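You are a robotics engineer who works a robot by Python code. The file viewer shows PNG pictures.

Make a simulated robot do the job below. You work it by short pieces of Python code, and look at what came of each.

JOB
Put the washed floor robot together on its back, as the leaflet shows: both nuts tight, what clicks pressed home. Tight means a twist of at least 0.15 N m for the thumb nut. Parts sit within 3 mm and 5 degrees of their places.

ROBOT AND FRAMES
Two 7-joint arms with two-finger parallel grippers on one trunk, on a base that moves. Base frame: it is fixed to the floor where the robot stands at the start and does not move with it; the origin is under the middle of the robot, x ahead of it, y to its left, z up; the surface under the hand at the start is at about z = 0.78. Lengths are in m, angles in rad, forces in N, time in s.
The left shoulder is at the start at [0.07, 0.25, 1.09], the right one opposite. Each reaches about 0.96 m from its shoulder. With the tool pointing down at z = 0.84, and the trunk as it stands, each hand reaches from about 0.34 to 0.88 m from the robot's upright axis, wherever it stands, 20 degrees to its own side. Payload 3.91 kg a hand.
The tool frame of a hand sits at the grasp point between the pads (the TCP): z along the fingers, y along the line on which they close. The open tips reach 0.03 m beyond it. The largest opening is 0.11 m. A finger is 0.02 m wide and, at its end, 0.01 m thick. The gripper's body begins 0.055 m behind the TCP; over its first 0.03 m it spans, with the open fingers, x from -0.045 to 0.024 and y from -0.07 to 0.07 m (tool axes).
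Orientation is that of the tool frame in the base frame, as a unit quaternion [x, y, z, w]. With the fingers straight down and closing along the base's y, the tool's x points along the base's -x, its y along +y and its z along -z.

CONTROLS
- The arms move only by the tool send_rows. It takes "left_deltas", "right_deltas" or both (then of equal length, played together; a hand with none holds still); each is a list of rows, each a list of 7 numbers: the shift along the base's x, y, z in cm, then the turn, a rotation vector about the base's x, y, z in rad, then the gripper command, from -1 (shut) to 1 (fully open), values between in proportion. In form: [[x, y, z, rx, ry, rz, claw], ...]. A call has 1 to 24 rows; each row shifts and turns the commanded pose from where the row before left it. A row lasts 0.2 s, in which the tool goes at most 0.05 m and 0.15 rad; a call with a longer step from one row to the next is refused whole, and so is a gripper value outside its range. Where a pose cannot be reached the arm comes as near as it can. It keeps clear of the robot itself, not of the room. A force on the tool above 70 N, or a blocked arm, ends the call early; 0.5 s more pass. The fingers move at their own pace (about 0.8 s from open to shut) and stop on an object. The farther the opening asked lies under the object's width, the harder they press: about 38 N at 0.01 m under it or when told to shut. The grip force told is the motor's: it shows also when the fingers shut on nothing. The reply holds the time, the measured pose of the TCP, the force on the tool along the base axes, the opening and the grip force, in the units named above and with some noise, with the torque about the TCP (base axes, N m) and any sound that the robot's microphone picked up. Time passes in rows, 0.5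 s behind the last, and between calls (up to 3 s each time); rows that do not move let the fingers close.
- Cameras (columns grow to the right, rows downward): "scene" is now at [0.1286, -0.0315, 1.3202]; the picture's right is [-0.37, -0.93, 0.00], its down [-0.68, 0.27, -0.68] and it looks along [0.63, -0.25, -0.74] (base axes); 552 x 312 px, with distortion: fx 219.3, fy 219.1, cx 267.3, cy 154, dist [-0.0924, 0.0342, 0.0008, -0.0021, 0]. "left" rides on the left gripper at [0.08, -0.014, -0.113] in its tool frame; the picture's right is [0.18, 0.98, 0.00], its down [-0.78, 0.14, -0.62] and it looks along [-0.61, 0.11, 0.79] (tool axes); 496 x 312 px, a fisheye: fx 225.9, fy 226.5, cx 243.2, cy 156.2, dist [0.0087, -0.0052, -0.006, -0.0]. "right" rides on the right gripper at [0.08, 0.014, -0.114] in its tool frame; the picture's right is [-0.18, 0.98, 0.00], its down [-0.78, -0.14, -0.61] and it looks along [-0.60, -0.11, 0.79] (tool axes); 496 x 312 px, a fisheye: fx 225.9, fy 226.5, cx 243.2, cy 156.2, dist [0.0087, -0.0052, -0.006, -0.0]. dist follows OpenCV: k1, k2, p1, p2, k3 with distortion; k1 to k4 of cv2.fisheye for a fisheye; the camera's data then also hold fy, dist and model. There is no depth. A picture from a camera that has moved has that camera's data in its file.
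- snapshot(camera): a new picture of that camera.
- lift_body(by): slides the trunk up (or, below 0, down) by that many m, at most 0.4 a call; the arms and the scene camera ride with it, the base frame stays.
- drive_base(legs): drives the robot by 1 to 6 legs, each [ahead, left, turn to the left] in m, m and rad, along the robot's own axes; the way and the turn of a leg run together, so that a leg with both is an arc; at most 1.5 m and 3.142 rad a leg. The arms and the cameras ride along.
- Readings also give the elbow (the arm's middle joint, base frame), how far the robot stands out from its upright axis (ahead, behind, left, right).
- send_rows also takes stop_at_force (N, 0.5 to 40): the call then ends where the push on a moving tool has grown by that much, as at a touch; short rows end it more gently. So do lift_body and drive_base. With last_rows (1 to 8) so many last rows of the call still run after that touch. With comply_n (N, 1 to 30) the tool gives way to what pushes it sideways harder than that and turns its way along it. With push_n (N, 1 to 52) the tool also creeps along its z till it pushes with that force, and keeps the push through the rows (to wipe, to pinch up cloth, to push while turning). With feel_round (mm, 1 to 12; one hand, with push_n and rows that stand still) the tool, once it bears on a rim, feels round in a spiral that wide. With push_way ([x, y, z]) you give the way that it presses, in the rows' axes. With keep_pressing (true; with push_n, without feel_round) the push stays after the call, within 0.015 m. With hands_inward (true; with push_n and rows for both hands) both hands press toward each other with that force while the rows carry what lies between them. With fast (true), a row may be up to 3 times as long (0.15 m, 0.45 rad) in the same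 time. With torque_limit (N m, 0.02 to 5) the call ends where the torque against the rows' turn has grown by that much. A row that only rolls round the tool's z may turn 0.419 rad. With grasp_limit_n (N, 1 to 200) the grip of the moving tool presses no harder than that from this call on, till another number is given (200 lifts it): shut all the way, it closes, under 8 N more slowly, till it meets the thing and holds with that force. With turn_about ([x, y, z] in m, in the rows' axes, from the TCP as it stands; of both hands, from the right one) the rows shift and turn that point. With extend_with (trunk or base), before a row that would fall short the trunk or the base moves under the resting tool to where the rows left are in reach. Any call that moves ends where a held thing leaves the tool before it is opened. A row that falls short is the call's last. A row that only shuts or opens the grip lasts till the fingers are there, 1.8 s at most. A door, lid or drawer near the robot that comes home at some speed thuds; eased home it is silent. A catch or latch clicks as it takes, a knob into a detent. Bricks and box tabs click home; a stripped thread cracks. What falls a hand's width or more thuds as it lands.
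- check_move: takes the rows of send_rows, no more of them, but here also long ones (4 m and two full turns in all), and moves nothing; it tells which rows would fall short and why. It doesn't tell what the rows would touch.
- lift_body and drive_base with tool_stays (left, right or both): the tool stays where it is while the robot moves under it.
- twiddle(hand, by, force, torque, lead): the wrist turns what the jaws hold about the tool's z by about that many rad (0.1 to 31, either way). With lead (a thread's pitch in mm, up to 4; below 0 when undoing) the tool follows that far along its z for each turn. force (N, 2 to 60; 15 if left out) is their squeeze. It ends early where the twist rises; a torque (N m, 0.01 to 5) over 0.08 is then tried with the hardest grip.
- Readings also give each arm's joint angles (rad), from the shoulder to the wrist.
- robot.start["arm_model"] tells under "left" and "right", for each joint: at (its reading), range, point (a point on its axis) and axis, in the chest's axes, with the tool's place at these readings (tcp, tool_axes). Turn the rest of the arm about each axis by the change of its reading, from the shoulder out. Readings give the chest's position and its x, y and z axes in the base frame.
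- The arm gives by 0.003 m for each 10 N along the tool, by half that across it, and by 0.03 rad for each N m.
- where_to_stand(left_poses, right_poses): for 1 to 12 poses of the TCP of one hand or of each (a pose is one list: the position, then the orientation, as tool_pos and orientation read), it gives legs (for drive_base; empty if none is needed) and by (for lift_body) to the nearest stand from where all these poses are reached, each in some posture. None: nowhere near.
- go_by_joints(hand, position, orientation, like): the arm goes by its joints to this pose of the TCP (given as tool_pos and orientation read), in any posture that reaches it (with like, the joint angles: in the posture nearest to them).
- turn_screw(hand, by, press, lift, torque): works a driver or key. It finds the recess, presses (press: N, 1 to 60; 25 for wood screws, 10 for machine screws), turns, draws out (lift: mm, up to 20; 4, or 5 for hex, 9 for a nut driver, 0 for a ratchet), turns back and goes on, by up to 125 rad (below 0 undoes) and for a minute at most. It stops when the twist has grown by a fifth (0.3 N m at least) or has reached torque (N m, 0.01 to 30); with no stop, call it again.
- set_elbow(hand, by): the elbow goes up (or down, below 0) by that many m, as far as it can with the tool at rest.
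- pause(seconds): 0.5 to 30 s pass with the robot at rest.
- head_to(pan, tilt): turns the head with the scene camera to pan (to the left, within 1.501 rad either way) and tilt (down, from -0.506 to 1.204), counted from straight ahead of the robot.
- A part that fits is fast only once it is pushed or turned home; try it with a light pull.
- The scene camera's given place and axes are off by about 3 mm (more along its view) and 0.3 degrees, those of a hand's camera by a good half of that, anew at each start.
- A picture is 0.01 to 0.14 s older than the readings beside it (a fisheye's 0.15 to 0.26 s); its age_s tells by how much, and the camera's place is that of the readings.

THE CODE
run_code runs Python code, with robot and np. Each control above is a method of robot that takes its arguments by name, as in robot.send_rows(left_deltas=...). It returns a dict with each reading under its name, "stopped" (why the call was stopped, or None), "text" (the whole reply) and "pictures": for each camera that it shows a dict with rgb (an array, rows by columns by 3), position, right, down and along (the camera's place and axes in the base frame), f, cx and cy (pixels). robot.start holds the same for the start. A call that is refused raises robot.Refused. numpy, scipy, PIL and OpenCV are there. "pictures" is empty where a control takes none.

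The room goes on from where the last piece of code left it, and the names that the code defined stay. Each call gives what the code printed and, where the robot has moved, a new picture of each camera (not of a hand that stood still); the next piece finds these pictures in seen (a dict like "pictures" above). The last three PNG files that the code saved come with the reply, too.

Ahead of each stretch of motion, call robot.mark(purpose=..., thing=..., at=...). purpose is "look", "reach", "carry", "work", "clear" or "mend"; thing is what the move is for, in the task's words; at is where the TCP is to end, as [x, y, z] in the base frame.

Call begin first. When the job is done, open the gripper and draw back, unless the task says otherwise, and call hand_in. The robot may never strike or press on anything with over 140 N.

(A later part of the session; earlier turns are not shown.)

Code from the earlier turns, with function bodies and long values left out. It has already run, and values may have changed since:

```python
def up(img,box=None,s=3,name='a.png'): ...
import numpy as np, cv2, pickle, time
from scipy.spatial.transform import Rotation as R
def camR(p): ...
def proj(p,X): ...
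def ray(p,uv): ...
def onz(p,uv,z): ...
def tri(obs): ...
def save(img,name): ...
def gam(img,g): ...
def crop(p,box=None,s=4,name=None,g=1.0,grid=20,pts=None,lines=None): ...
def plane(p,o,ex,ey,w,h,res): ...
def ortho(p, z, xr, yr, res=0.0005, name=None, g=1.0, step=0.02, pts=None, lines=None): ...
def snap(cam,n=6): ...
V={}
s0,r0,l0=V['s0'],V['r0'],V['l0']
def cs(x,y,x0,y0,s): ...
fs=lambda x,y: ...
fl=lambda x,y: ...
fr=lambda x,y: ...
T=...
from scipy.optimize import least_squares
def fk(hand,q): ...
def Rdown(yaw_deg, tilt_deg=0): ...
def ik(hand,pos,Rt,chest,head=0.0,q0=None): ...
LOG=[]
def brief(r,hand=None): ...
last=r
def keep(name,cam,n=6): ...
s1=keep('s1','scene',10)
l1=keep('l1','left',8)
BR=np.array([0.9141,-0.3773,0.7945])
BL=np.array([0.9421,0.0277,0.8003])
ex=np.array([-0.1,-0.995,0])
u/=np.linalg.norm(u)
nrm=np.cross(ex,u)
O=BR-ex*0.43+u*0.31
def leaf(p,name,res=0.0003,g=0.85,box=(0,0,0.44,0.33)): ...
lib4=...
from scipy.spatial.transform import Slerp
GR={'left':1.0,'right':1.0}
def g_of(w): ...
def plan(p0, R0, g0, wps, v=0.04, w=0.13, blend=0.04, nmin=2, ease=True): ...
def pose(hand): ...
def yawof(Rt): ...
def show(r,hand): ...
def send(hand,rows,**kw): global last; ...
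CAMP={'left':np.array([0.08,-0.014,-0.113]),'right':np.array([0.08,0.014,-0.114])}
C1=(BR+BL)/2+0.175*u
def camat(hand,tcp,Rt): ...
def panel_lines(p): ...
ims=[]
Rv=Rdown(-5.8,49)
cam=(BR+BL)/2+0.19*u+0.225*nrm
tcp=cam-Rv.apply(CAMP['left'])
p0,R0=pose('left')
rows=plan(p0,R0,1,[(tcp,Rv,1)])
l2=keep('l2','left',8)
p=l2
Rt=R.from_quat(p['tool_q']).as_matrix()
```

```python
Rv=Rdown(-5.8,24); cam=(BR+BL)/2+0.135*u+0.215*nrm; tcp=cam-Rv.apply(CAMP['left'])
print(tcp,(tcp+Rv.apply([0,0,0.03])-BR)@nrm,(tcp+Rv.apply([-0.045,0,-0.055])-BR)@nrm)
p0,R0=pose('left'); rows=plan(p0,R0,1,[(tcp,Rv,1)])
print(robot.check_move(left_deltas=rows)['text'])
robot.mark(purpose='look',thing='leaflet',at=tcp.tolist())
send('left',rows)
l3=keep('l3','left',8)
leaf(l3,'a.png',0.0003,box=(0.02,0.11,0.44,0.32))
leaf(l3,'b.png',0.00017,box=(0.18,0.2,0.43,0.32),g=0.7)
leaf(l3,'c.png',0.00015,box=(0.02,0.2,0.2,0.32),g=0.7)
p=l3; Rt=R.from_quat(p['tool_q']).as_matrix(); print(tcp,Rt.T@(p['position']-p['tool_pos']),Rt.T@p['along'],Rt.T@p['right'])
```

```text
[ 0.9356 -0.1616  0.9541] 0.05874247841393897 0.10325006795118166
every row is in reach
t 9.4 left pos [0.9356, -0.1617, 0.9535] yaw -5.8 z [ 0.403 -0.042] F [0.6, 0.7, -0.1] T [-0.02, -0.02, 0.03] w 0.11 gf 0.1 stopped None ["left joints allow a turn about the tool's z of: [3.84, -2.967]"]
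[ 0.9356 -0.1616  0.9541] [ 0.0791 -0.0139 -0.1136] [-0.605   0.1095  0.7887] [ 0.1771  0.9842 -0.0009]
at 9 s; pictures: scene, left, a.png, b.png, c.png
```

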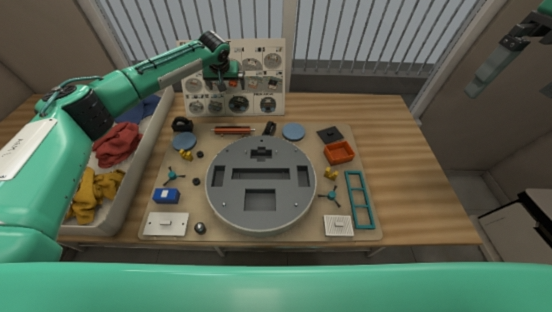

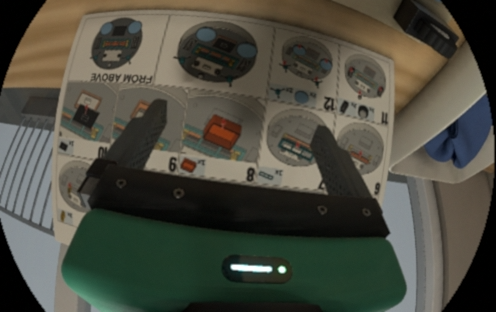

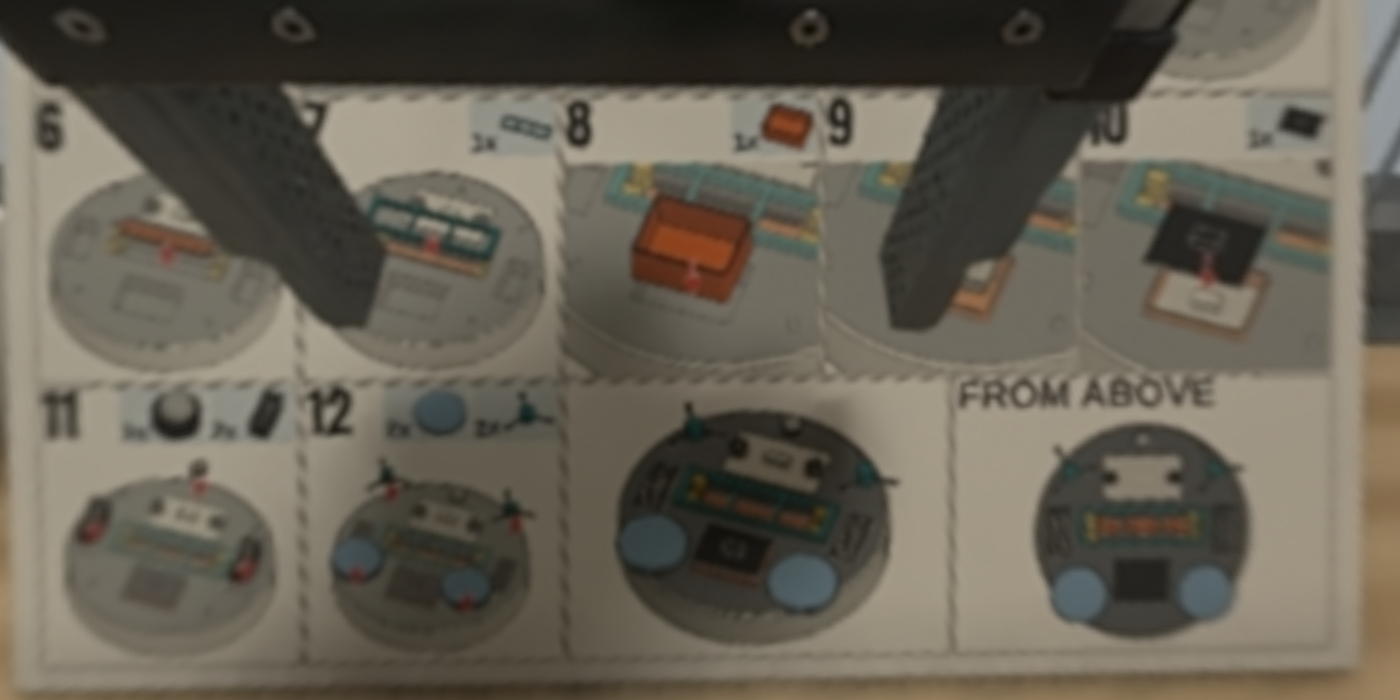

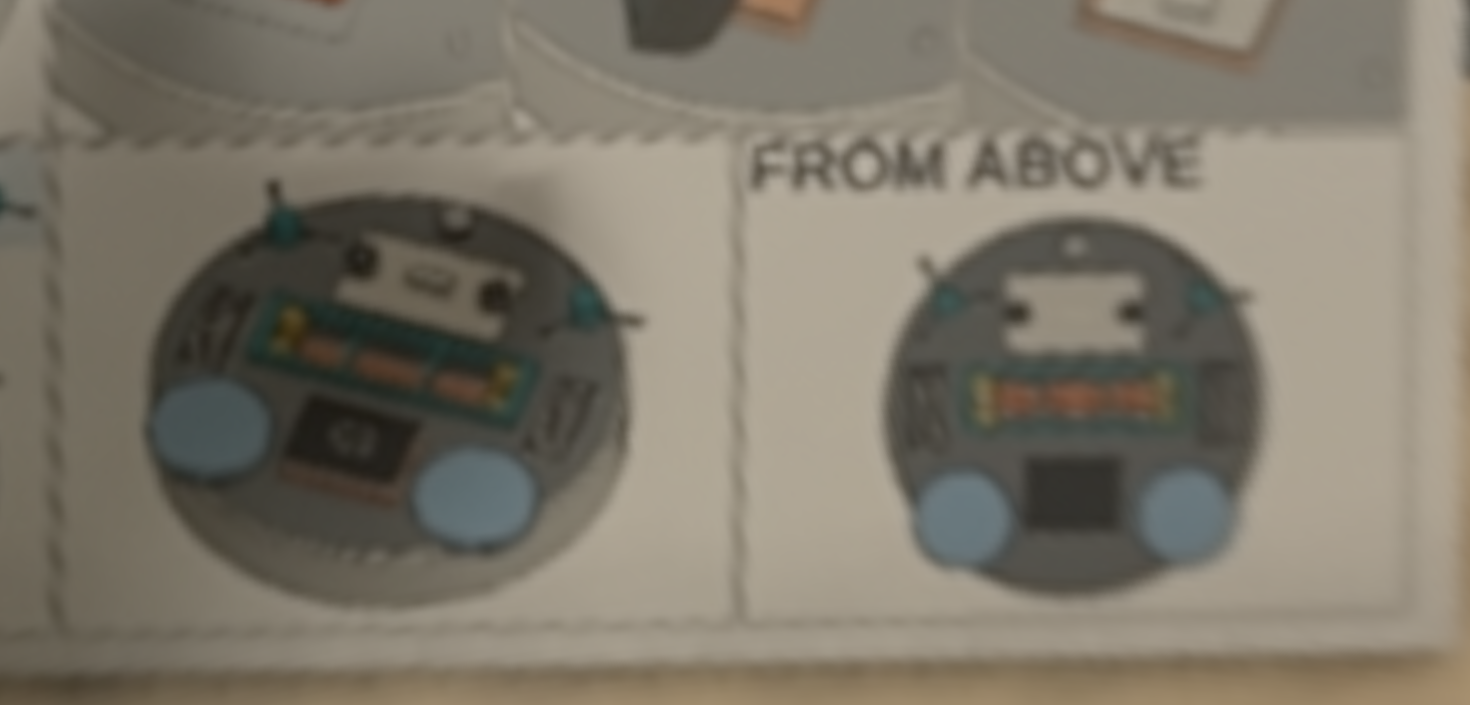

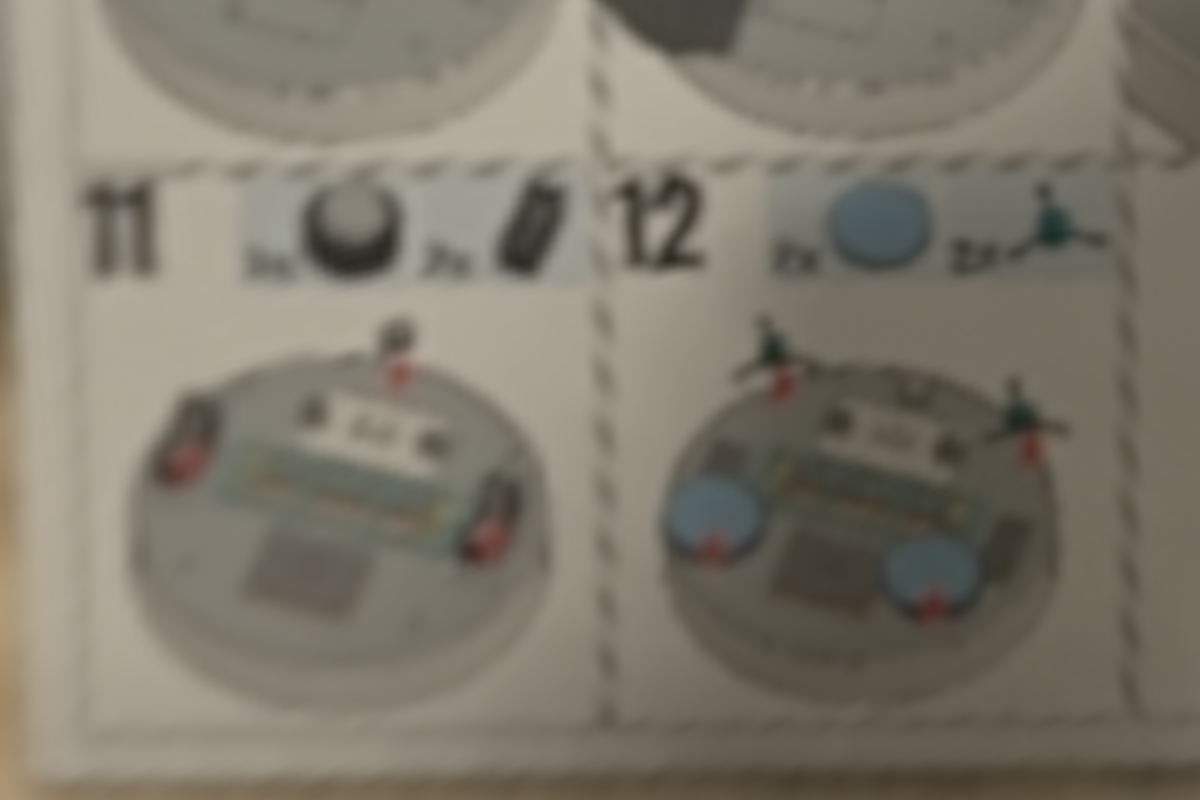

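```python
lib5=r'''
def bortho(p,B,z,xr,yr,res=0.0003,name=None,g=0.8,step=0.02,lines=None,pts=None):
    # B=(x,y,yaw rad); ortho picture in that frame; up=+X, left=+Y
    c,s=np.cos(B[2]),np.sin(B[2]); eX=np.array([c,s,0]); eY=np.array([-s,c,0])
    o=plane(p,np.array([B[0],B[1],z])+eX*xr[1]+eY*yr[1],-eY,-eX,yr[1]-yr[0],xr[1]-xr[0],res)
    o=np.clip(gam(o,g),0,255).astype(np.uint8).copy()
    f=lambda x,y:(int(round((yr[1]-y)/res)),int(round((xr[1]-x)/res)))
    if step:
        xs=np.arange(np.ceil(xr[0]/step),xr[1]/step)*step; ys=np.arange(np.ceil(yr[0]/step),yr[1]/step)*step
        for x in xs:
            cv2.putText(o,'%d'%round(x*1000),(2,f(x,0)[1]+4),0,.4,(255,255,0),1)
            for y in ys: cv2.drawMarker(o,f(x,y),(255,255,0),cv2.MARKER_CROSS,4,1)
        for y in ys: cv2.putText(o,'%d'%round(y*1000),(f(0,y)[0]-10,12),0,.4,(255,255,0),1)
    if pts is not None:
        for q in pts: cv2.drawMarker(o,f(q[0],q[1]),(255,0,255),cv2.MARKER_CROSS,12,1)
    if lines is not None:
        for L in lines: cv2.polylines(o,[np.array([f(q[0],q[1]) for q in L],np.int32)],False,(255,0,255),1,cv2.LINE_AA)
    if name: save(o,name)
    return o
'''
open('lib5.py','w').write(lib5); exec(lib5)
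B0=(0.585,-0.255,np.radians(-5.6))
bortho(s1,B0,0.858,(-0.18,0.18),(-0.18,0.18),0.0003,'a.png')
bortho(r0,B0,0.858,(-0.18,0.18),(-0.18,0.18),0.0003,'b.png')
bortho(l0,B0,0.858,(-0.02,0.18),(-0.18,0.18),0.0003,'c.png');
```

```text
at 9 s; pictures: a.png, b.png, c.png
```

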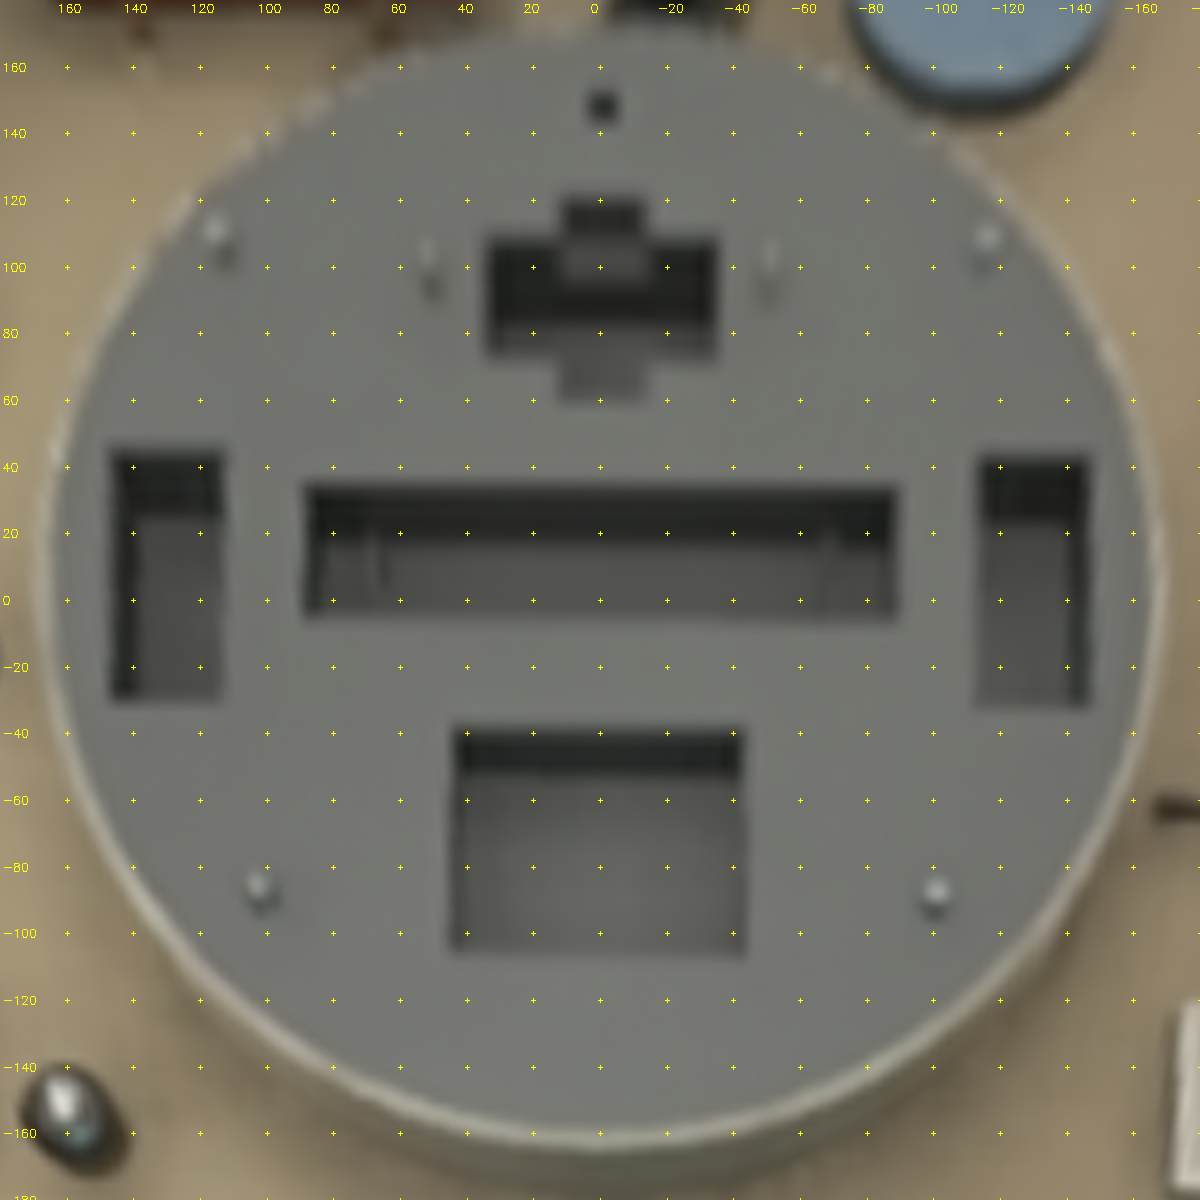

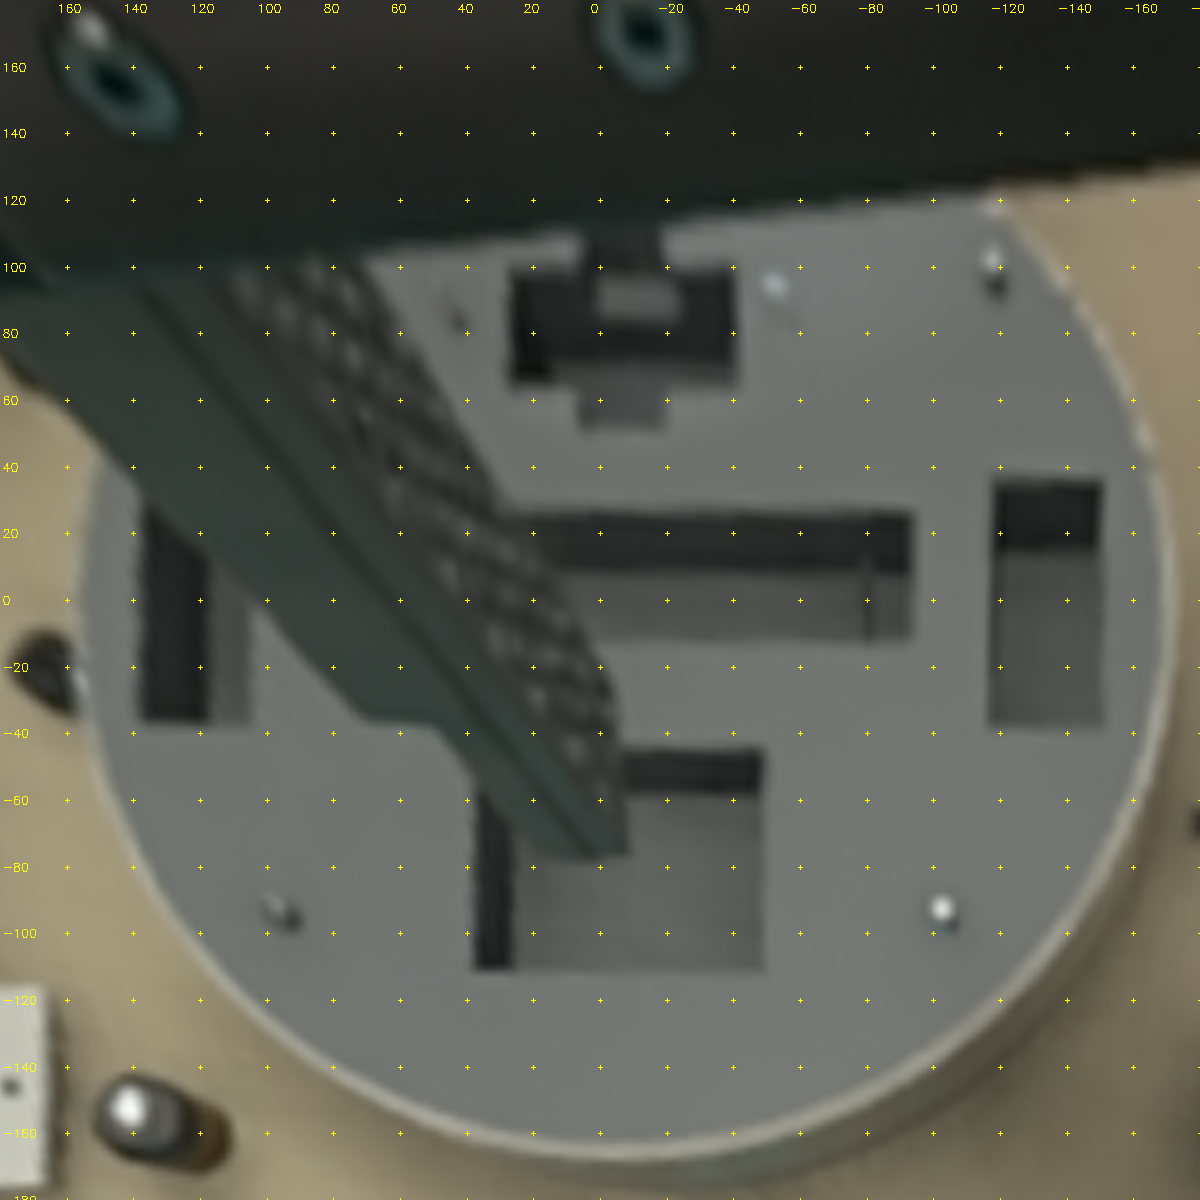

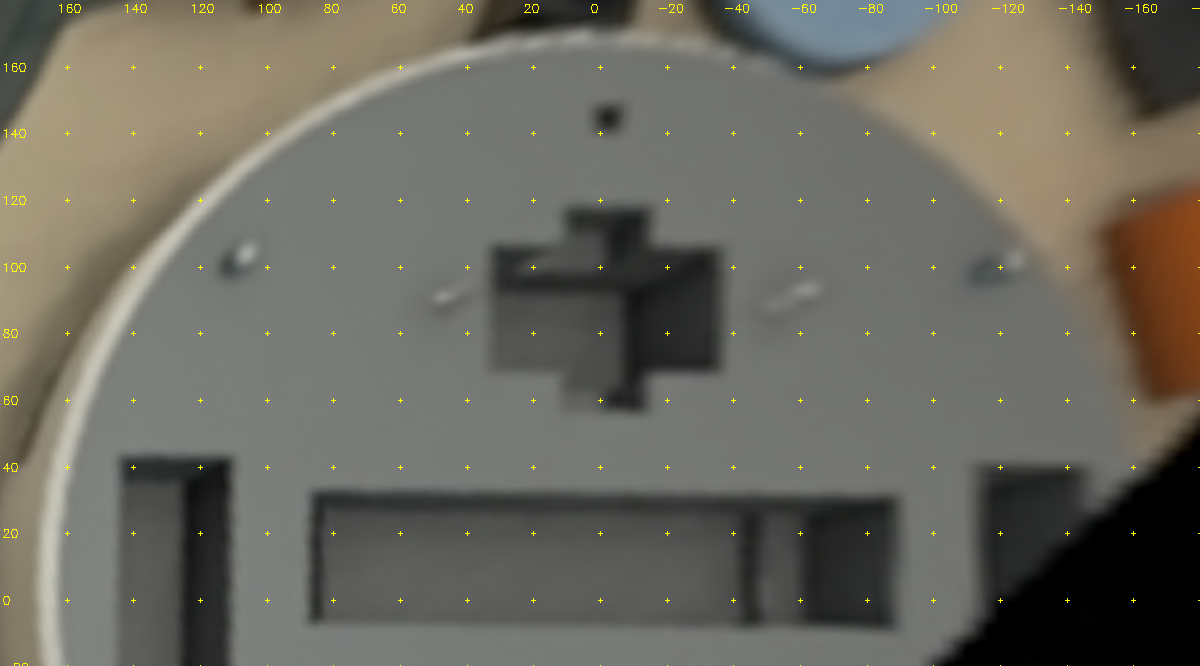

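```python
lib6=r'''
from scipy.ndimage import map_coordinates, gaussian_filter1d
CAL={'left':np.zeros(6),'right':np.zeros(6),'scene':np.zeros(6)}   # camera-frame shift (m) and turn (rad)
VCAL={}
def cor(p,c=None,extra=None):
    if c is None: c=CAL[p['cam']]
    if extra is not None: c=c+extra
    M=camR(p); q=dict(p); q['position']=np.asarray(p['position'])+M@c[:3]
    M2=M@R.from_rotvec(c[3:]).as_matrix(); q['right'],q['down'],q['along']=M2.T
    return q
def W(name): return cor(V[name])
MOUNT={}
def toolpose(p):
    # tool pose from the (noise-free) camera pose of the picture
    t,Rm=MOUNT[p['cam']]; Rt=camR(p)@Rm.T
    return np.asarray(p['position'])-Rt@t,R.from_matrix(Rt)
def fit_mount():
    for h in ['left','right']:
        ts=[];Rs=[]
        for k,p in V.items():
            if p['cam']==h:
                Rt=R.from_quat(p['tool_q']).as_matrix(); Rs.append(Rt.T@camR(p))
        Rm=R.from_matrix(np.array(Rs)).mean().as_matrix()
        for k,p in V.items():
            if p['cam']==h: ts.append((camR(p)@Rm.T).T@(p['position']-p['tool_pos']))
        MOUNT[h]=(np.mean(ts,0),Rm)
def selfmask(p,grow=0.002):
    H,Wd=p['rgb'].shape[:2]; m=np.zeros((H,Wd),np.uint8)
    if p['cam']=='scene': return m
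    t,Rt=toolpose(p); pc=cor(p); w=p['width']/2
    def box(pts):
        X=t+Rt.apply(np.array(pts)); cv2.fillConvexPoly(m,cv2.convexHull(np.round(proj(pc,X)).astype(np.int32)),1)
    for s in (1,-1):
        for z0,z1,th0,th1,hw0,hw1 in [(0.03,0.0,0.011,0.012,0.009,0.012),(0.0,-0.03,0.018,0.022,0.013,0.014),(-0.03,-0.06,0.022,0.028,0.014,0.016)]:
            box([[a*(hw+grow),s*y,z+(grow if z==0.03 else 0)] for z,th,hw in [(z0,th0,hw0),(z1,th1,hw1)] for a in (1,-1) for y in (w-grow,w+th+grow)])
    uu,vv=np.meshgrid(np.arange(Wd),np.arange(H))
    sg=1 if p['cam']=='left' else -1
    m[vv>178+sg*(uu-243)*0.135]=1
    m[np.hypot(uu-243.2,vv-156.2)>236]=1
    return m
def edge_find(pc,img,mask,X,inward,search=3.0,chunk=4.0,pol=1,minc=6,trim=1.5,chan=None,ref=None):
    # X: 3D polyline (n,3); inward: 3D direction(s) to the darker side (pol=1); pol=0: either way. Returns list of (s, uv, normal, contrast, outer colour, inner colour)
    X=np.asarray(X); uv=proj(pc,X); d=np.r_[0,np.cumsum(np.linalg.norm(np.diff(uv,axis=0),axis=1))]; L=d[-1]
    if L<2*trim+0.8: return []
    n=max(1,int((L-2*trim)/chunk)); out=[]; cl=(L-2*trim)/n
    inward=np.broadcast_to(np.asarray(inward,float),X.shape); idx=np.arange(len(X))
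    ts=np.arange(-search-2.5,search+2.51,0.25)
    for k in range(n):
        dm=trim+(k+.5)*cl; s=np.interp(dm,d,idx)
        at=lambda s_:np.stack([np.interp(s_,idx,X[:,j]) for j in range(3)],-1)
        Xm=at(s); iw=np.array([np.interp(s,idx,inward[:,j]) for j in range(3)])
        um=proj(pc,Xm); ss=np.interp(dm+np.linspace(-cl/2,cl/2,max(3,int(cl*2))),d,idx); ua=proj(pc,at(ss))
        tg=ua[-1]-ua[0]; tg/=np.linalg.norm(tg)+1e-9; nr=np.array([-tg[1],tg[0]])
        if nr@(proj(pc,Xm+iw*1e-4)-um)<0: nr=-nr
        G=ua[:,None,:]+ts[None,:,None]*nr
        if G[...,0].min()<1 or G[...,1].min()<1 or G[...,0].max()>img.shape[1]-2 or G[...,1].max()>img.shape[0]-2: continue
        core=np.abs(ts)<=2.0
        if mask is not None and mask[np.round(G[:,core,1]).astype(int),np.round(G[:,core,0]).astype(int)].any(): continue
        col=cv2.remap(img,G[...,0].astype(np.float32),G[...,1].astype(np.float32),cv2.INTER_CUBIC).mean(0)
        if pol==0: g=np.linalg.norm(gaussian_filter1d(col,2.0,axis=0,order=1),axis=1)*4/1.73
        else:
            pr=col@(np.array(chan,float) if chan is not None else np.ones(3)/3)
            g=-pol*gaussian_filter1d(pr,2.0,order=1)*4
        ok=np.where(np.abs(ts)<=search)[0]; j=ok[np.argmax(g[ok])]
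        if j in (ok[0],ok[-1]) or g[j]*2.5<minc: continue
        den=g[j-1]-2*g[j]+g[j+1]; t=ts[j]+0.25*0.5*(g[j-1]-g[j+1])/den if den<0 else ts[j]
        out.append((s,um+nr*t,nr,g[j]*2.5,col[max(j-9,0)],col[min(j+9,len(ts)-1)]))
    return out
def seg(a,b,n=6): return np.linspace(a,b,n)
def ptat(X,s):
    i=int(min(max(np.floor(s),0),len(X)-2)); return X[i]+(X[i+1]-X[i])*(s-i)
BP=dict(x=0.589,y=-0.2565,z=0.857,yaw=np.radians(-6.0),tx=0.0,ty=0.0,rx0=-0.0105,rx1=0.0295,rhy=0.088,bx0=-0.110,bx1=-0.043,bhy=0.0435,wx0=-0.036,wx1=0.039,wy0=0.1125,wy1=0.1455,ax0=0.067,ax1=0.103,ahy=0.034,nd=0.0115,nhy=0.0125,cx=0.142,ch=0.0038)
def bR(b=None):
    b=b or BP; return R.from_euler('z',b['yaw'])*R.from_rotvec([b['tx'],b['ty'],0])
def b2w(P,b=None):
    b=b or BP; return bR(b).apply(np.asarray(P,float))+np.array([b['x'],b['y'],b['z']])
def w2b(P,b=None):
    b=b or BP; return bR(b).inv().apply(np.asarray(P,float)-np.array([b['x'],b['y'],b['z']]))
def body_edges(b):
    E={}
    def poly(name,pts):   # counter-clockwise
        for i in range(len(pts)):
            a=np.r_[pts[i],0];c=np.r_[pts[(i+1)%len(pts)],0]; t=(c-a)/np.linalg.norm(c-a)
            E[name+str(i)]=(a,c,np.array([-t[1],t[0],0]))
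    rect=lambda x0,x1,y0,y1:[(x0,y0),(x1,y0),(x1,y1),(x0,y1)]
    poly('roll',rect(b['rx0'],b['rx1'],-b['rhy'],b['rhy'])); poly('bin',rect(b['bx0'],b['bx1'],-b['bhy'],b['bhy']))
    poly('whL',rect(b['wx0'],b['wx1'],b['wy0'],b['wy1'])); poly('whR',rect(b['wx0'],b['wx1'],-b['wy1'],-b['wy0']))
    x0,x1,h,d,n=b['ax0'],b['ax1'],b['ahy'],b['nd'],b['nhy']
    poly('bay',[(x0,-h),(x1,-h),(x1,-n),(x1+d,-n),(x1+d,n),(x1,n),(x1,h),(x0,h),(x0,n),(x0-d,n),(x0-d,-n),(x0,-n)])
    poly('cas',rect(b['cx']-b['ch'],b['cx']+b['ch'],-b['ch'],b['ch']))
    M=bR(b).as_matrix(); o=np.array([b['x'],b['y'],b['z']])
    return {k:(seg(a,c)@M.T+o,M@n) for k,(a,c,n) in E.items()}
BOBS={}; SKIP={}
def body_measure(name,search=3.0):
    p=V[name]; pc=cor(p,extra=VCAL.get(name)); m=selfmask(p); ob=[]
    for k,(X,n) in body_edges(BP).items():
        if any(k.startswith(s) for s in SKIP.get(name,[])): continue
        for s,uv,nr,c,co,ci in edge_find(pc,p['rgb'],m,X,n,search=search,chunk=5):
            ob.append((k,s,uv,nr,c,co))
    if ob:
        med=np.median([o[5] for o in ob],0)
        ob=[o for o in ob if abs(o[5].mean()/med.mean()-1)<0.3 and np.abs(o[5]/o[5].mean()-med/med.mean()).max()<0.06]
    BOBS[name]=ob; return ob
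PTS={}   # name -> [X, {view:uv}]
def bundle(vs=0.0002,vr=0.0003,verbose=True,extra=None):
    names=[n for n in V if BOBS.get(n) or any(n in o[1] for o in PTS.values())]; bk=list(BP); cams=['left','right','scene']; pk=list(PTS)
    x0=np.r_[[BP[k] for k in bk],np.concatenate([CAL[c] for c in cams]),np.concatenate([VCAL.get(n,np.zeros(6)) for n in names]),np.concatenate([PTS[k][0] for k in pk]) if pk else []]
    nb=len(bk); b0=dict(BP)
    ek=list(body_edges(BP)); A={}
    for n in names:
        ob=BOBS.get(n,[])
        if ob: A[n]=(np.array([ek.index(o[0]) for o in ob]),np.array([o[1] for o in ob])/5,np.array([o[2] for o in ob]),np.array([o[3] for o in ob]))
    def unpack(x):
        return dict(zip(bk,x[:nb])),{c:x[nb+6*i:nb+6*i+6] for i,c in enumerate(cams)},{n:x[nb+18+6*i:nb+24+6*i] for i,n in enumerate(names)},dict(zip(pk,x[nb+18+6*len(names):].reshape(-1,3)))
    def f(x,rep=False):
        b,cal,vc,pts=unpack(x); E=body_edges(b); Ea=np.array([E[k][0][0] for k in ek]); Eb=np.array([E[k][0][-1] for k in ek]); res=[]
        for n in names:
            pc=cor(V[n],cal[V[n]['cam']],vc[n]); r=np.zeros(0); r2=np.zeros(0)
            if n in A:
                i,s,uv,nr=A[n]; r=((proj(pc,Ea[i]+(Eb[i]-Ea[i])*s[:,None])-uv)*nr).sum(1); res.append(r/0.3)
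            ks=[k for k in pk if n in PTS[k][1]]
            if ks:
                r2=(proj(pc,[pts[k] for k in ks])-np.array([PTS[k][1][n] for k in ks])).ravel(); res.append(r2/0.3)
            if rep: print(n,len(r),'mad %.2f'%(np.median(np.abs(r)) if len(r) else 0),len(r2)//2,'pt rms %.2f'%(np.sqrt(np.mean(r2**2)) if len(r2) else 0),'view corr mm',np.round(vc[n][:3]*1e3,2),'mrad',np.round(vc[n][3:]*1e3,2))
        res=np.concatenate(res); res=np.sign(res)*np.sqrt(np.log1p(res**2))
        pr=[cal[c]/(np.r_[[0.0012]*2,0.002,[0.0025]*3]*(1.8 if c=='scene' else 1)) for c in cams]
        pr+=[vc[n]/np.r_[[vs]*3,[vr]*3] for n in names]
        pr.append(np.array([(b[k]-b0[k])/0.01 for k in bk])); pr.append(np.array([b['tx'],b['ty']])/0.001)
        if extra: pr.append(extra(b,cal,pts))
        return np.r_[res,np.concatenate(pr)]
    s=least_squares(f,x0,x_scale=1e-3,max_nfev=25)
    b,cal,vc,pts=unpack(s.x); BP.update(b); CAL.update(cal); VCAL.update(vc)
    for k in pk: PTS[k][0]=pts[k]
    if verbose:
        sd=np.sqrt(np.diag(np.linalg.inv(s.jac.T@s.jac))); f(s.x,True)
        print({k:round(v*1e3,1) if k!='yaw' else round(np.degrees(v),2) for k,v in BP.items()},'sd xyz',np.round(sd[:3]*1e3,2))
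        for i,c in enumerate(cams): print(c,np.round(CAL[c]*1e3,2),'sd',np.round(sd[nb+6*i:nb+6*i+6]*1e3,2))
def body_lines(pc): return [proj(pc,X) for X,n in body_edges(BP).values()]
'''
open('lib6.py','w').write(lib6); exec(lib6)
fit_mount(); print(MOUNT['left'][0],MOUNT['right'][0])
SKIP.update({'l2':['r','b','w','c'],'l3':['r','b','w','c']})
for it in range(3):
    for n in ['s0','s1','r0','r1','l0','l1']: body_measure(n,4.0 if it==0 else 2.0)
    bundle(verbose=it==2)
ims=[]
for n,box in [('r0',(230,45,390,185)),('l0',(10,0,170,140))]:
    p=V[n]; q=dict(p); q['rgb']=p['rgb']*(1-0.4*selfmask(p)[...,None])
    ims.append(crop(q,box,4.5,pts=[o[2] for o in BOBS[n]],g=0.8))
save(np.hstack(ims),'a.png')
```

```text
[ 0.0792 -0.0141 -0.1134] [ 0.0809  0.0152 -0.1143]
Traceback (most recent call last):
  File "code13", line 145, in <module>
    for n in ['s0','s1','r0','r1','l0','l1']: body_measure(n,4.0 if it==0 else 2.0)
                                              ~~~~~~~~~~~~^^^^^^^^^^^^^^^^^^^^^^^^^
KeyError: 'width'
at 9 s; pictures: none, as the robot has not moved
```

```python
V['l0']['width']=0.11;V['r0']['width']=0.11
for it in range(3):
    for n in ['s0','s1','r0','r1','l0','l1']: body_measure(n,4.0 if it==0 else 2.0)
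    bundle(verbose=it==2)
ims=[]
for n,box in [('r0',(230,45,390,185)),('l0',(10,0,170,140))]:
    p=V[n]; q=dict(p); q['rgb']=p['rgb']*(1-0.4*selfmask(p)[...,None])
    ims.append(crop(q,box,4.5,pts=[o[2] for o in BOBS[n]],g=0.8))
save(np.hstack(ims),'a.png')
```

```text
s0 58 mad 0.08 0 pt rms 0.00 view corr mm [ 0.03  0.01 -0.01] mrad [ 0.    0.05 -0.  ]
r0 53 mad 0.11 0 pt rms 0.00 view corr mm [ 0.06  0.02 -0.04] mrad [-0.01  0.07  0.03]
l0 60 mad 0.05 0 pt rms 0.00 view corr mm [-0.03  0.09  0.06] mrad [-0.08  0.02 -0.07]
s1 63 mad 0.08 0 pt rms 0.00 view corr mm [-0.02  0.01  0.02] mrad [-0.01 -0.03 -0.01]
l1 9 mad 0.14 0 pt rms 0.00 view corr mm [ 0.03 -0.09 -0.05] mrad [0.11 0.03 0.03]
r1 72 mad 0.07 0 pt rms 0.00 view corr mm [-0.06  0.01  0.04] mrad [-0.04 -0.09 -0.02]
{'x': np.float64(589.2), 'y': np.float64(-259.7), 'z': np.float64(852.7), 'yaw': np.float64(-5.94), 'tx': np.float64(-0.2), 'ty': np.float64(0.2), 'rx0': np.float64(-10.7), 'rx1': np.float64(29.7), 'rhy': np.float64(89.3), 'bx0': np.float64(-111.7), 'bx1': np.float64(-43.4), 'bhy': np.float64(44.4), 'wx0': np.float64(-36.6), 'wx1': np.float64(39.6), 'wy0': np.float64(113.0), 'wy1': np.float64(147.4), 'ax0': np.float64(66.7), 'ax1': np.float64(104.9), 'ahy': np.float64(35.3), 'nd': np.float64(12.1), 'nhy': np.float64(13.3), 'cx': np.float64(142.9), 'ch': np.float64(2.9)} sd xyz [3.43 0.97 1.2 ]
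left [ 0.13  0.15  0.41  1.83  3.37 -3.27] sd [0.93 0.97 1.3  2.09 1.73 1.44]
right [-0.11  1.01 -0.15 -3.4  -1.27  1.  ] sd [0.94 0.93 1.33 1.7  1.58 1.04]
scene [ 1.79  2.14  1.91 -1.35  3.61 -1.42] sd [1.6  1.55 1.61 2.26 2.37 1.82]
at 9 s; pictures: a.png
```

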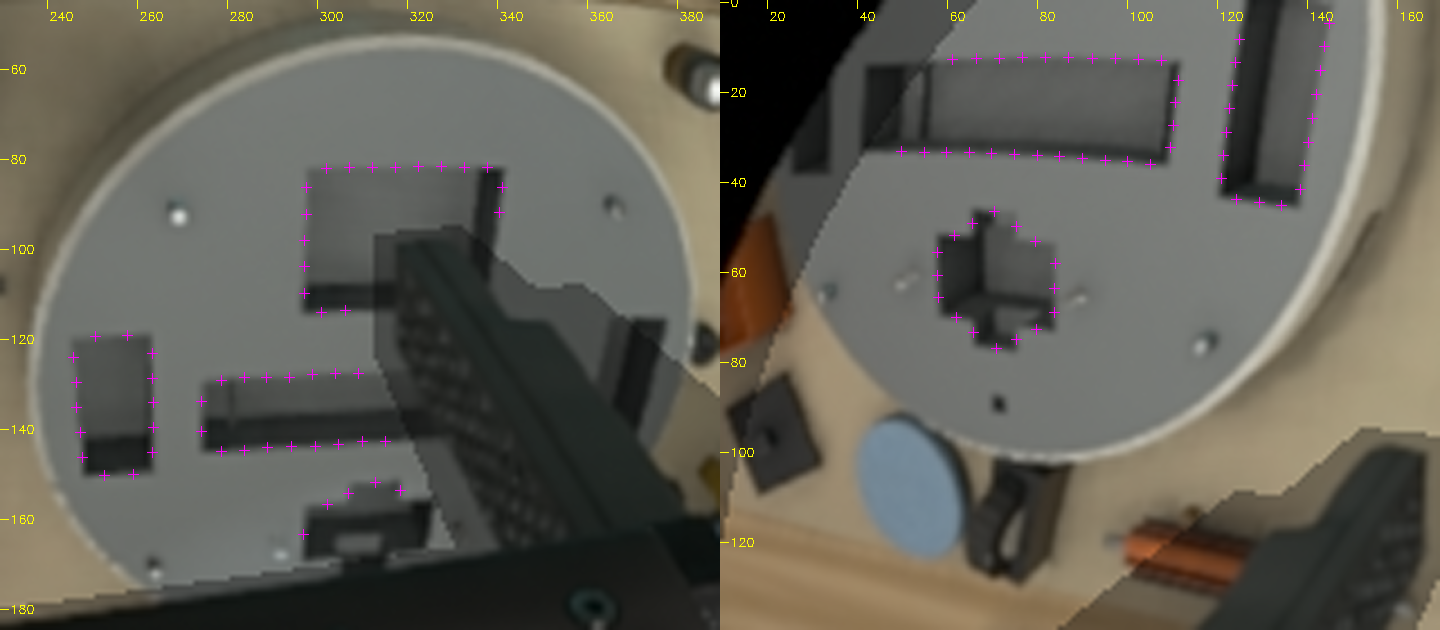

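```python
lib7=r'''
def WV(n): return cor(V[n],extra=VCAL.get(n))
def box_edges(pc,c,yaw,hx,hy,z0,z1,Rm=None,which='all',pre=''):
    # visible edges of an upright box; c=(x,y) or with Rm a 3D origin
    M=R.from_euler('z',yaw).as_matrix() if Rm is None else Rm; o=np.r_[c[0],c[1],0 if Rm is None else c[2]]
    cam=M.T@(np.asarray(pc['position'])-o)
    cs=[(-hx,-hy),(hx,-hy),(hx,hy),(-hx,hy)]; ns=[(0,-1),(1,0),(0,1),(-1,0)]; E={}
    dist=[(cam[0]-cs[i][0])*ns[i][0]+(cam[1]-cs[i][1])*ns[i][1] for i in range(4)]
    vis=[d>0 for d in dist]
    px=[abs(d)/max(cam[2]-z1,0.01)*(z1-z0)/np.linalg.norm(cam-[0,0,z1])*pc['f']*0.8 for d in dist]
    for i in range(4):
        a,b=cs[i],cs[(i+1)%4]; n=-np.r_[ns[i],0]
        if not vis[i] or px[i]>2.5 or which=='top': E[pre+'t%d'%i]=(seg(np.r_[a,z1],np.r_[b,z1]),n)
        if vis[i] and which!='top': E[pre+'b%d'%i]=(seg(np.r_[a,z0],np.r_[b,z0]),n)
        if (vis[i] or vis[i-1]) and which!='top' and min([px[j] for j in (i,i-1) if vis[j]])>2.5: E[pre+'v%d'%i]=(seg(np.r_[a,z0],np.r_[a,z1]),np.r_[-a[0],-a[1],0]*10)
    return {k:(X@M.T+o,M@n) for k,(X,n) in E.items()}
def circ(c,r,z,a0=0,a1=2*np.pi,n=49):
    a=np.linspace(a0,a1,n); D=np.stack([np.cos(a),np.sin(a),0*a],1)
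    return np.r_[c[0],c[1],z]+r*D,-D
def cyl_edges(pc,c,r,z0,z1,which='all',pre=''):
    d=np.asarray(pc['position'])[:2]-np.asarray(c[:2]); a=np.arctan2(d[1],d[0]); D=np.linalg.norm(d); E={}
    if D<=r*1.05: return {pre+'top':circ(c,r,z1)}
    h=np.arccos(r/D)
    E[pre+'far']=circ(c,r,z1,a+h,a+2*np.pi-h,25)
    if which in('all','top'): E[pre+'near']=circ(c,r,z1,a-h*0.8,a+h*0.8,25)
    if which in('all','sil'):
        E[pre+'bot']=circ(c,r,z0,a-h,a+h,25)
        for s in (1,-1):
            e=np.array([np.cos(a+s*h),np.sin(a+s*h),0]); E[pre+'s%d'%s]=(seg(np.r_[c[0],c[1],z0]+r*e,np.r_[c[0],c[1],z1]+r*e),-e)
    return E
def fit(model,P,views,sig=None,searches=(3,2,1.5,1.5),skip=(),chunk=4,minc=6,verbose=True,usemask=True,pol=0,trim=1.5):
    # model(P,pc)->edges. sig: prior sd for each free name (others fixed)
    P=dict(P); P0=dict(P); ks=list(sig); pcs={n:WV(n) for n in views}; ms={n:(selfmask(V[n],0.001) if usemask else None) for n in views}
    for se in searches:
        ob={}
        for n in views:
            for k,(X,iw) in model(P,pcs[n]).items():
                if k in skip or (n,k) in skip: continue
                o=edge_find(pcs[n],V[n]['rgb'],ms[n],X,iw,search=se,chunk=chunk,pol=pol,minc=minc,trim=trim)
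                if o: ob.setdefault(n,{})[k]=(np.array([a[0] for a in o]),np.array([a[1] for a in o]),np.array([a[2] for a in o]))
        def f(x,rep=False):
            Q=dict(P); Q.update(zip(ks,x)); res=[]
            for n in ob:
                E=model(Q,pcs[n]); rr={}
                for k,(s,uv,nr) in ob[n].items():
                    if k not in E: res.append(np.zeros(len(s))); continue
                    X=E[k][0]; Xs=np.stack([np.interp(s,np.arange(len(X)),X[:,j]) for j in range(3)],1)
                    r=((proj(pcs[n],Xs)-uv)*nr).sum(1); res.append(r/0.3); rr[k]=round(float(np.median(r)),1)
                if rep: print(' ',n,rr)
            res=np.concatenate(res); res=np.sign(res)*np.sqrt(np.log1p(res**2))
            return np.r_[res,[(Q[k]-P0[k])/sig[k] for k in ks]]
        s=least_squares(f,[P[k] for k in ks],x_scale=[sig[k] for k in ks],max_nfev=30); P.update(zip(ks,map(float,s.x)))
    sd=np.sqrt(np.diag(np.linalg.inv(s.jac.T@s.jac)))
    if verbose>1: f(s.x,True)
    if verbose: print({k:('%.2f±%.2f'%(np.degrees(P[k]),np.degrees(e)) if k.startswith(('yaw','tilt')) else '%.1f±%.1f'%(P[k]*1e3,e*1e3)) for k,e in zip(ks,sd)})
    return P
def overlay(model,P,views,name,size=460,pad=8,g=0.75,cols=3,draw=True):
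    ims=[]
    for n in views:
        pc=WV(n); Ls=[proj(pc,X) for X,iw in model(P,pc).values()]; A=np.concatenate(Ls)
        c=(A.min(0)+A.max(0))/2; h=int((A.max(0)-A.min(0)).max()/2+pad); x0,y0=int(c[0]-h),int(c[1]-h)
        big=cv2.copyMakeBorder(np.asarray(V[n]['rgb'],np.float32),400,400,400,400,cv2.BORDER_CONSTANT)
        im=crop(big,(x0+400,y0+400,x0+400+2*h,y0+400+2*h),size/(2*h),g=g,grid=0,lines=[L+400 for L in Ls] if draw else None)
        im=cv2.resize(im,(size,size)); cv2.putText(im,'%s x0=%d y0=%d s=%.2f'%(n,x0,y0,size/(2*h)),(4,14),0,.45,(255,255,0),1); ims.append(im)
    while len(ims)%cols and len(ims)>cols: ims.append(np.zeros_like(ims[0]))
    save(np.vstack([np.hstack(ims[i:i+cols]) for i in range(0,len(ims),cols)]),name)
def m_box(P,pc): return box_edges(pc,(P['x'],P['y']),P['yaw'],P['hx'],P['hy'],P['z0'],P['z1'])
def m_top(P,pc): return box_edges(pc,(P['x'],P['y']),P['yaw'],P['hx'],P['hy'],P['z0'],P['z1'],which='top')
'''
open('lib7.py','w').write(lib7); exec(lib7)
T2={k:tri([(WV({id(s0):'s0',id(r0):'r0',id(l0):'l0'}[id(p)]),uv) for p,uv in o]) for k,o in T.items()}
for k in ['brushL','nut1','nut2','coverhole1','coverhole2','batlabel','padL','padR','leafBL','leafBR']: print(k,T2[k])
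bat=dict(x=0.573,y=0.040,yaw=np.radians(-6),hx=0.018,hy=0.034,z0=0.79,z1=0.823)
bat=fit(m_box,bat,['s0','s1','r0','l0','r1'],dict(x=.01,y=.01,yaw=.1,hx=.003,hy=.003,z0=.01,z1=.01),verbose=2)
overlay(m_box,bat,['s0','s1','r0','l0','r1'],'a.png')
```

```text
brushL (array([0.6526, 0.0356, 0.8042]), [[-0.11, -0.19], [-0.05, 0.07], [-0.08, -0.29]])
nut1 (array([ 0.6223, -0.0473,  0.8033]), [[-0.22, 0.15], [-0.47, 0.07]])
nut2 (array([ 0.7363, -0.0508,  0.8025]), [[-0.13, 0.1], [-0.28, 0.06]])
coverhole1 (array([ 0.4802, -0.021 ,  0.8022]), [[0.11, 0.14], [0.1, 0.19]])
coverhole2 (array([0.4898, 0.0783, 0.8029]), [[0.04, 0.05], [0.03, 0.06]])
batlabel (array([0.5712, 0.0392, 0.8267]), [[0.12, 0.29], [0.13, 0.37], [-0.04, -0.06]])
padL (array([0.7993, 0.0142, 0.8064]), [[-0.41, 0.23], [-0.81, 0.1]])
padR (array([ 0.8113, -0.4051,  0.8047]), [[-0.32, 0.67], [-0.88, 0.69]])
leafBL (array([0.9581, 0.027 , 0.7827]), [[-0.92, 0.5], [-1.66, 0.23]])
leafBR (array([ 0.9269, -0.3885,  0.7802]), [[0.07, -0.17], [0.2, -0.18]])
  s0 {'b0': -0.4, 't1': -0.4, 't2': 0.4, 't3': -0.2, 'b3': -0.1, 'v3': -0.1}
  s1 {'t0': 0.4, 'b0': -0.1, 't1': 0.2, 'v1': 0.0, 't2': -0.1, 't3': 0.0, 'b3': 0.1, 'v3': -0.1}
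  r0 {'t0': 0.6, 'b0': 0.1, 'v0': 0.6, 't1': -0.1, 'v1': -0.1, 't2': -0.3, 't3': 0.3, 'b3': 0.3, 'v3': 0.1}
  l0 {'t0': 0.5, 't1': -0.0, 't2': 0.1}
  r1 {'b0': 0.0, 'v1': -0.2}
{'x': '572.2±0.3', 'y': '39.9±0.3', 'yaw': '-5.71±0.42', 'hx': '18.1±0.2', 'hy': '34.5±0.3', 'z0': '789.9±0.7', 'z1': '825.0±0.6'}
at 9 s; pictures: a.png
```

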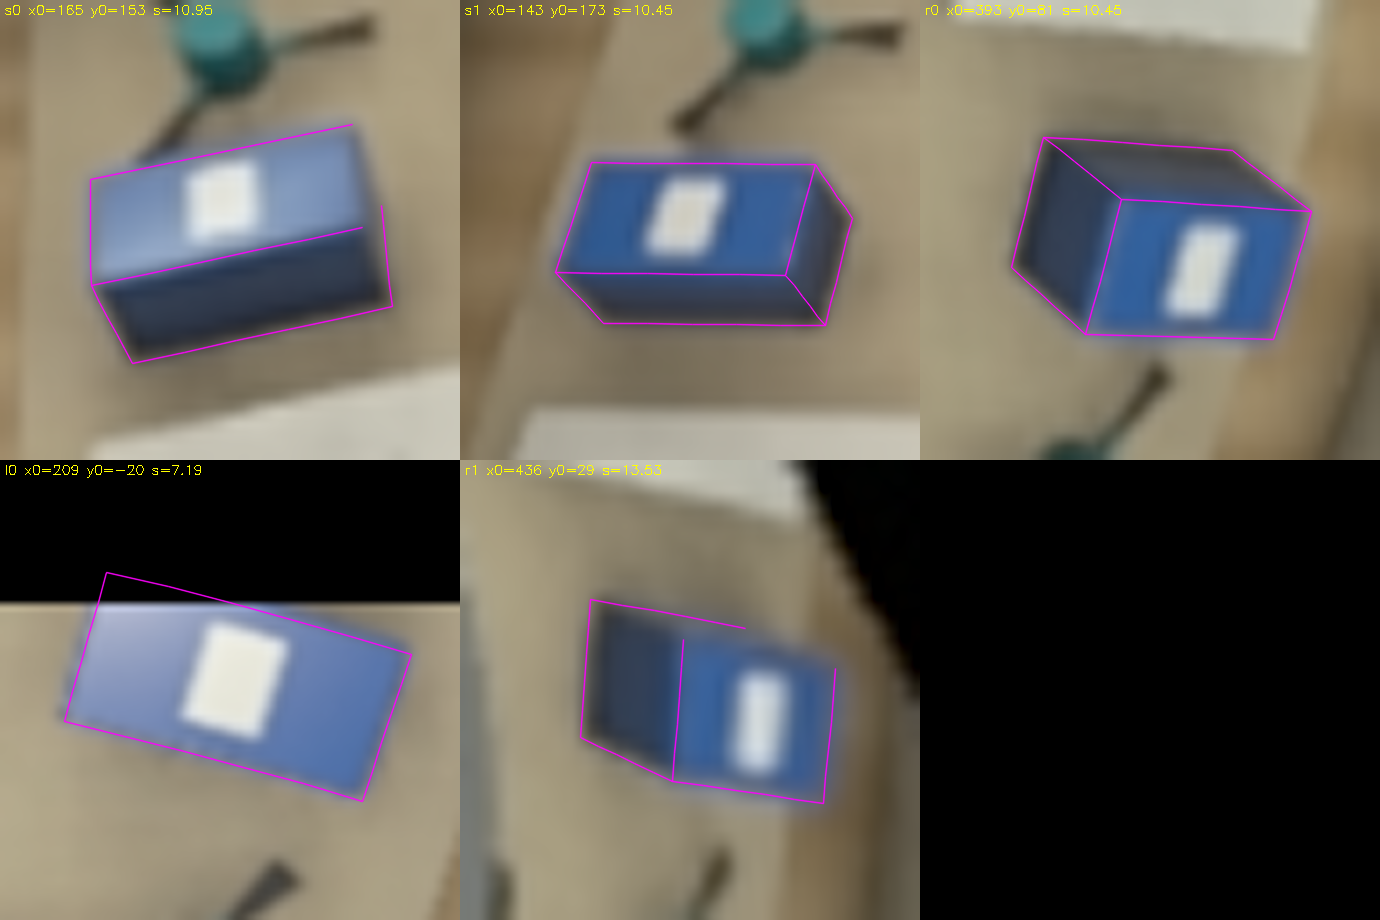

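```python
lib8=r'''
def tp(hand):
    # best tool pose now: from the hand camera's noise-free place
    p=robot.snapshot(camera=hand)['pictures'][hand]; p['cam']=hand
    return toolpose(p)
def go(hand,wps,check=True,**kw):
    pk={k:kw.pop(k) for k in ['v','w','blend','nmin','ease'] if k in kw}; tail=kw.pop('tail',[])
    p0,R0=tp(hand); rows=plan(p0,R0,GR[hand],wps,**pk)+tail
    if check:
        t=robot.check_move(**{hand+'_deltas':rows})['text']
        if 'every row is in reach' not in t: print('CHECK:',t); raise RuntimeError('not in reach')
    r=send(hand,rows,**kw); p,Rt=tp(hand); tg=[w[0] for w in wps if w[0] is not None]
    if tg: print('   rows',len(rows),'at',np.round(p,4),'err mm',np.round((p-np.array(tg[-1]))*1e3,1))
    return r
'''
open('lib8.py','w').write(lib8); exec(lib8)
yb=np.degrees(bat['yaw'])-90
tgt=[bat['x'],bat['y'],0.895]
robot.mark(purpose='reach',thing='battery',at=[bat['x'],bat['y'],0.845])
go('left',[([0.66,-0.005,0.945],Rdown(yb+20),g_of(0.07)),(tgt,Rdown(yb),g_of(0.06))])
l4=keep('l4','left',6); s2=keep('s2','scene',4)
fit_mount(); print(MOUNT['left'][0])
crop(l4,(60,0,440,210),3.6,'a.png',g=0.8,lines=[proj(WV('l4'),X) for X,i in m_box(bat,WV('l4')).values()]+body_lines(WV('l4')));
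```

```text
t 13.3 left pos [0.5751, 0.042, 0.8926] yaw -95.4 z [-0.003  0.   ] F [-0.4, 0.4, -0.2] T [-0.01, 0.02, -0.01] w 0.0598 gf 0.1 stopped None ["left joints allow a turn about the tool's z of: [2.443, -3.491]"]
   rows 15 at [0.573  0.041  0.8932] err mm [ 0.8  1.2 -1.8]
[ 0.079  -0.0145 -0.1135]
at 13 s; pictures: scene, left, a.png
```

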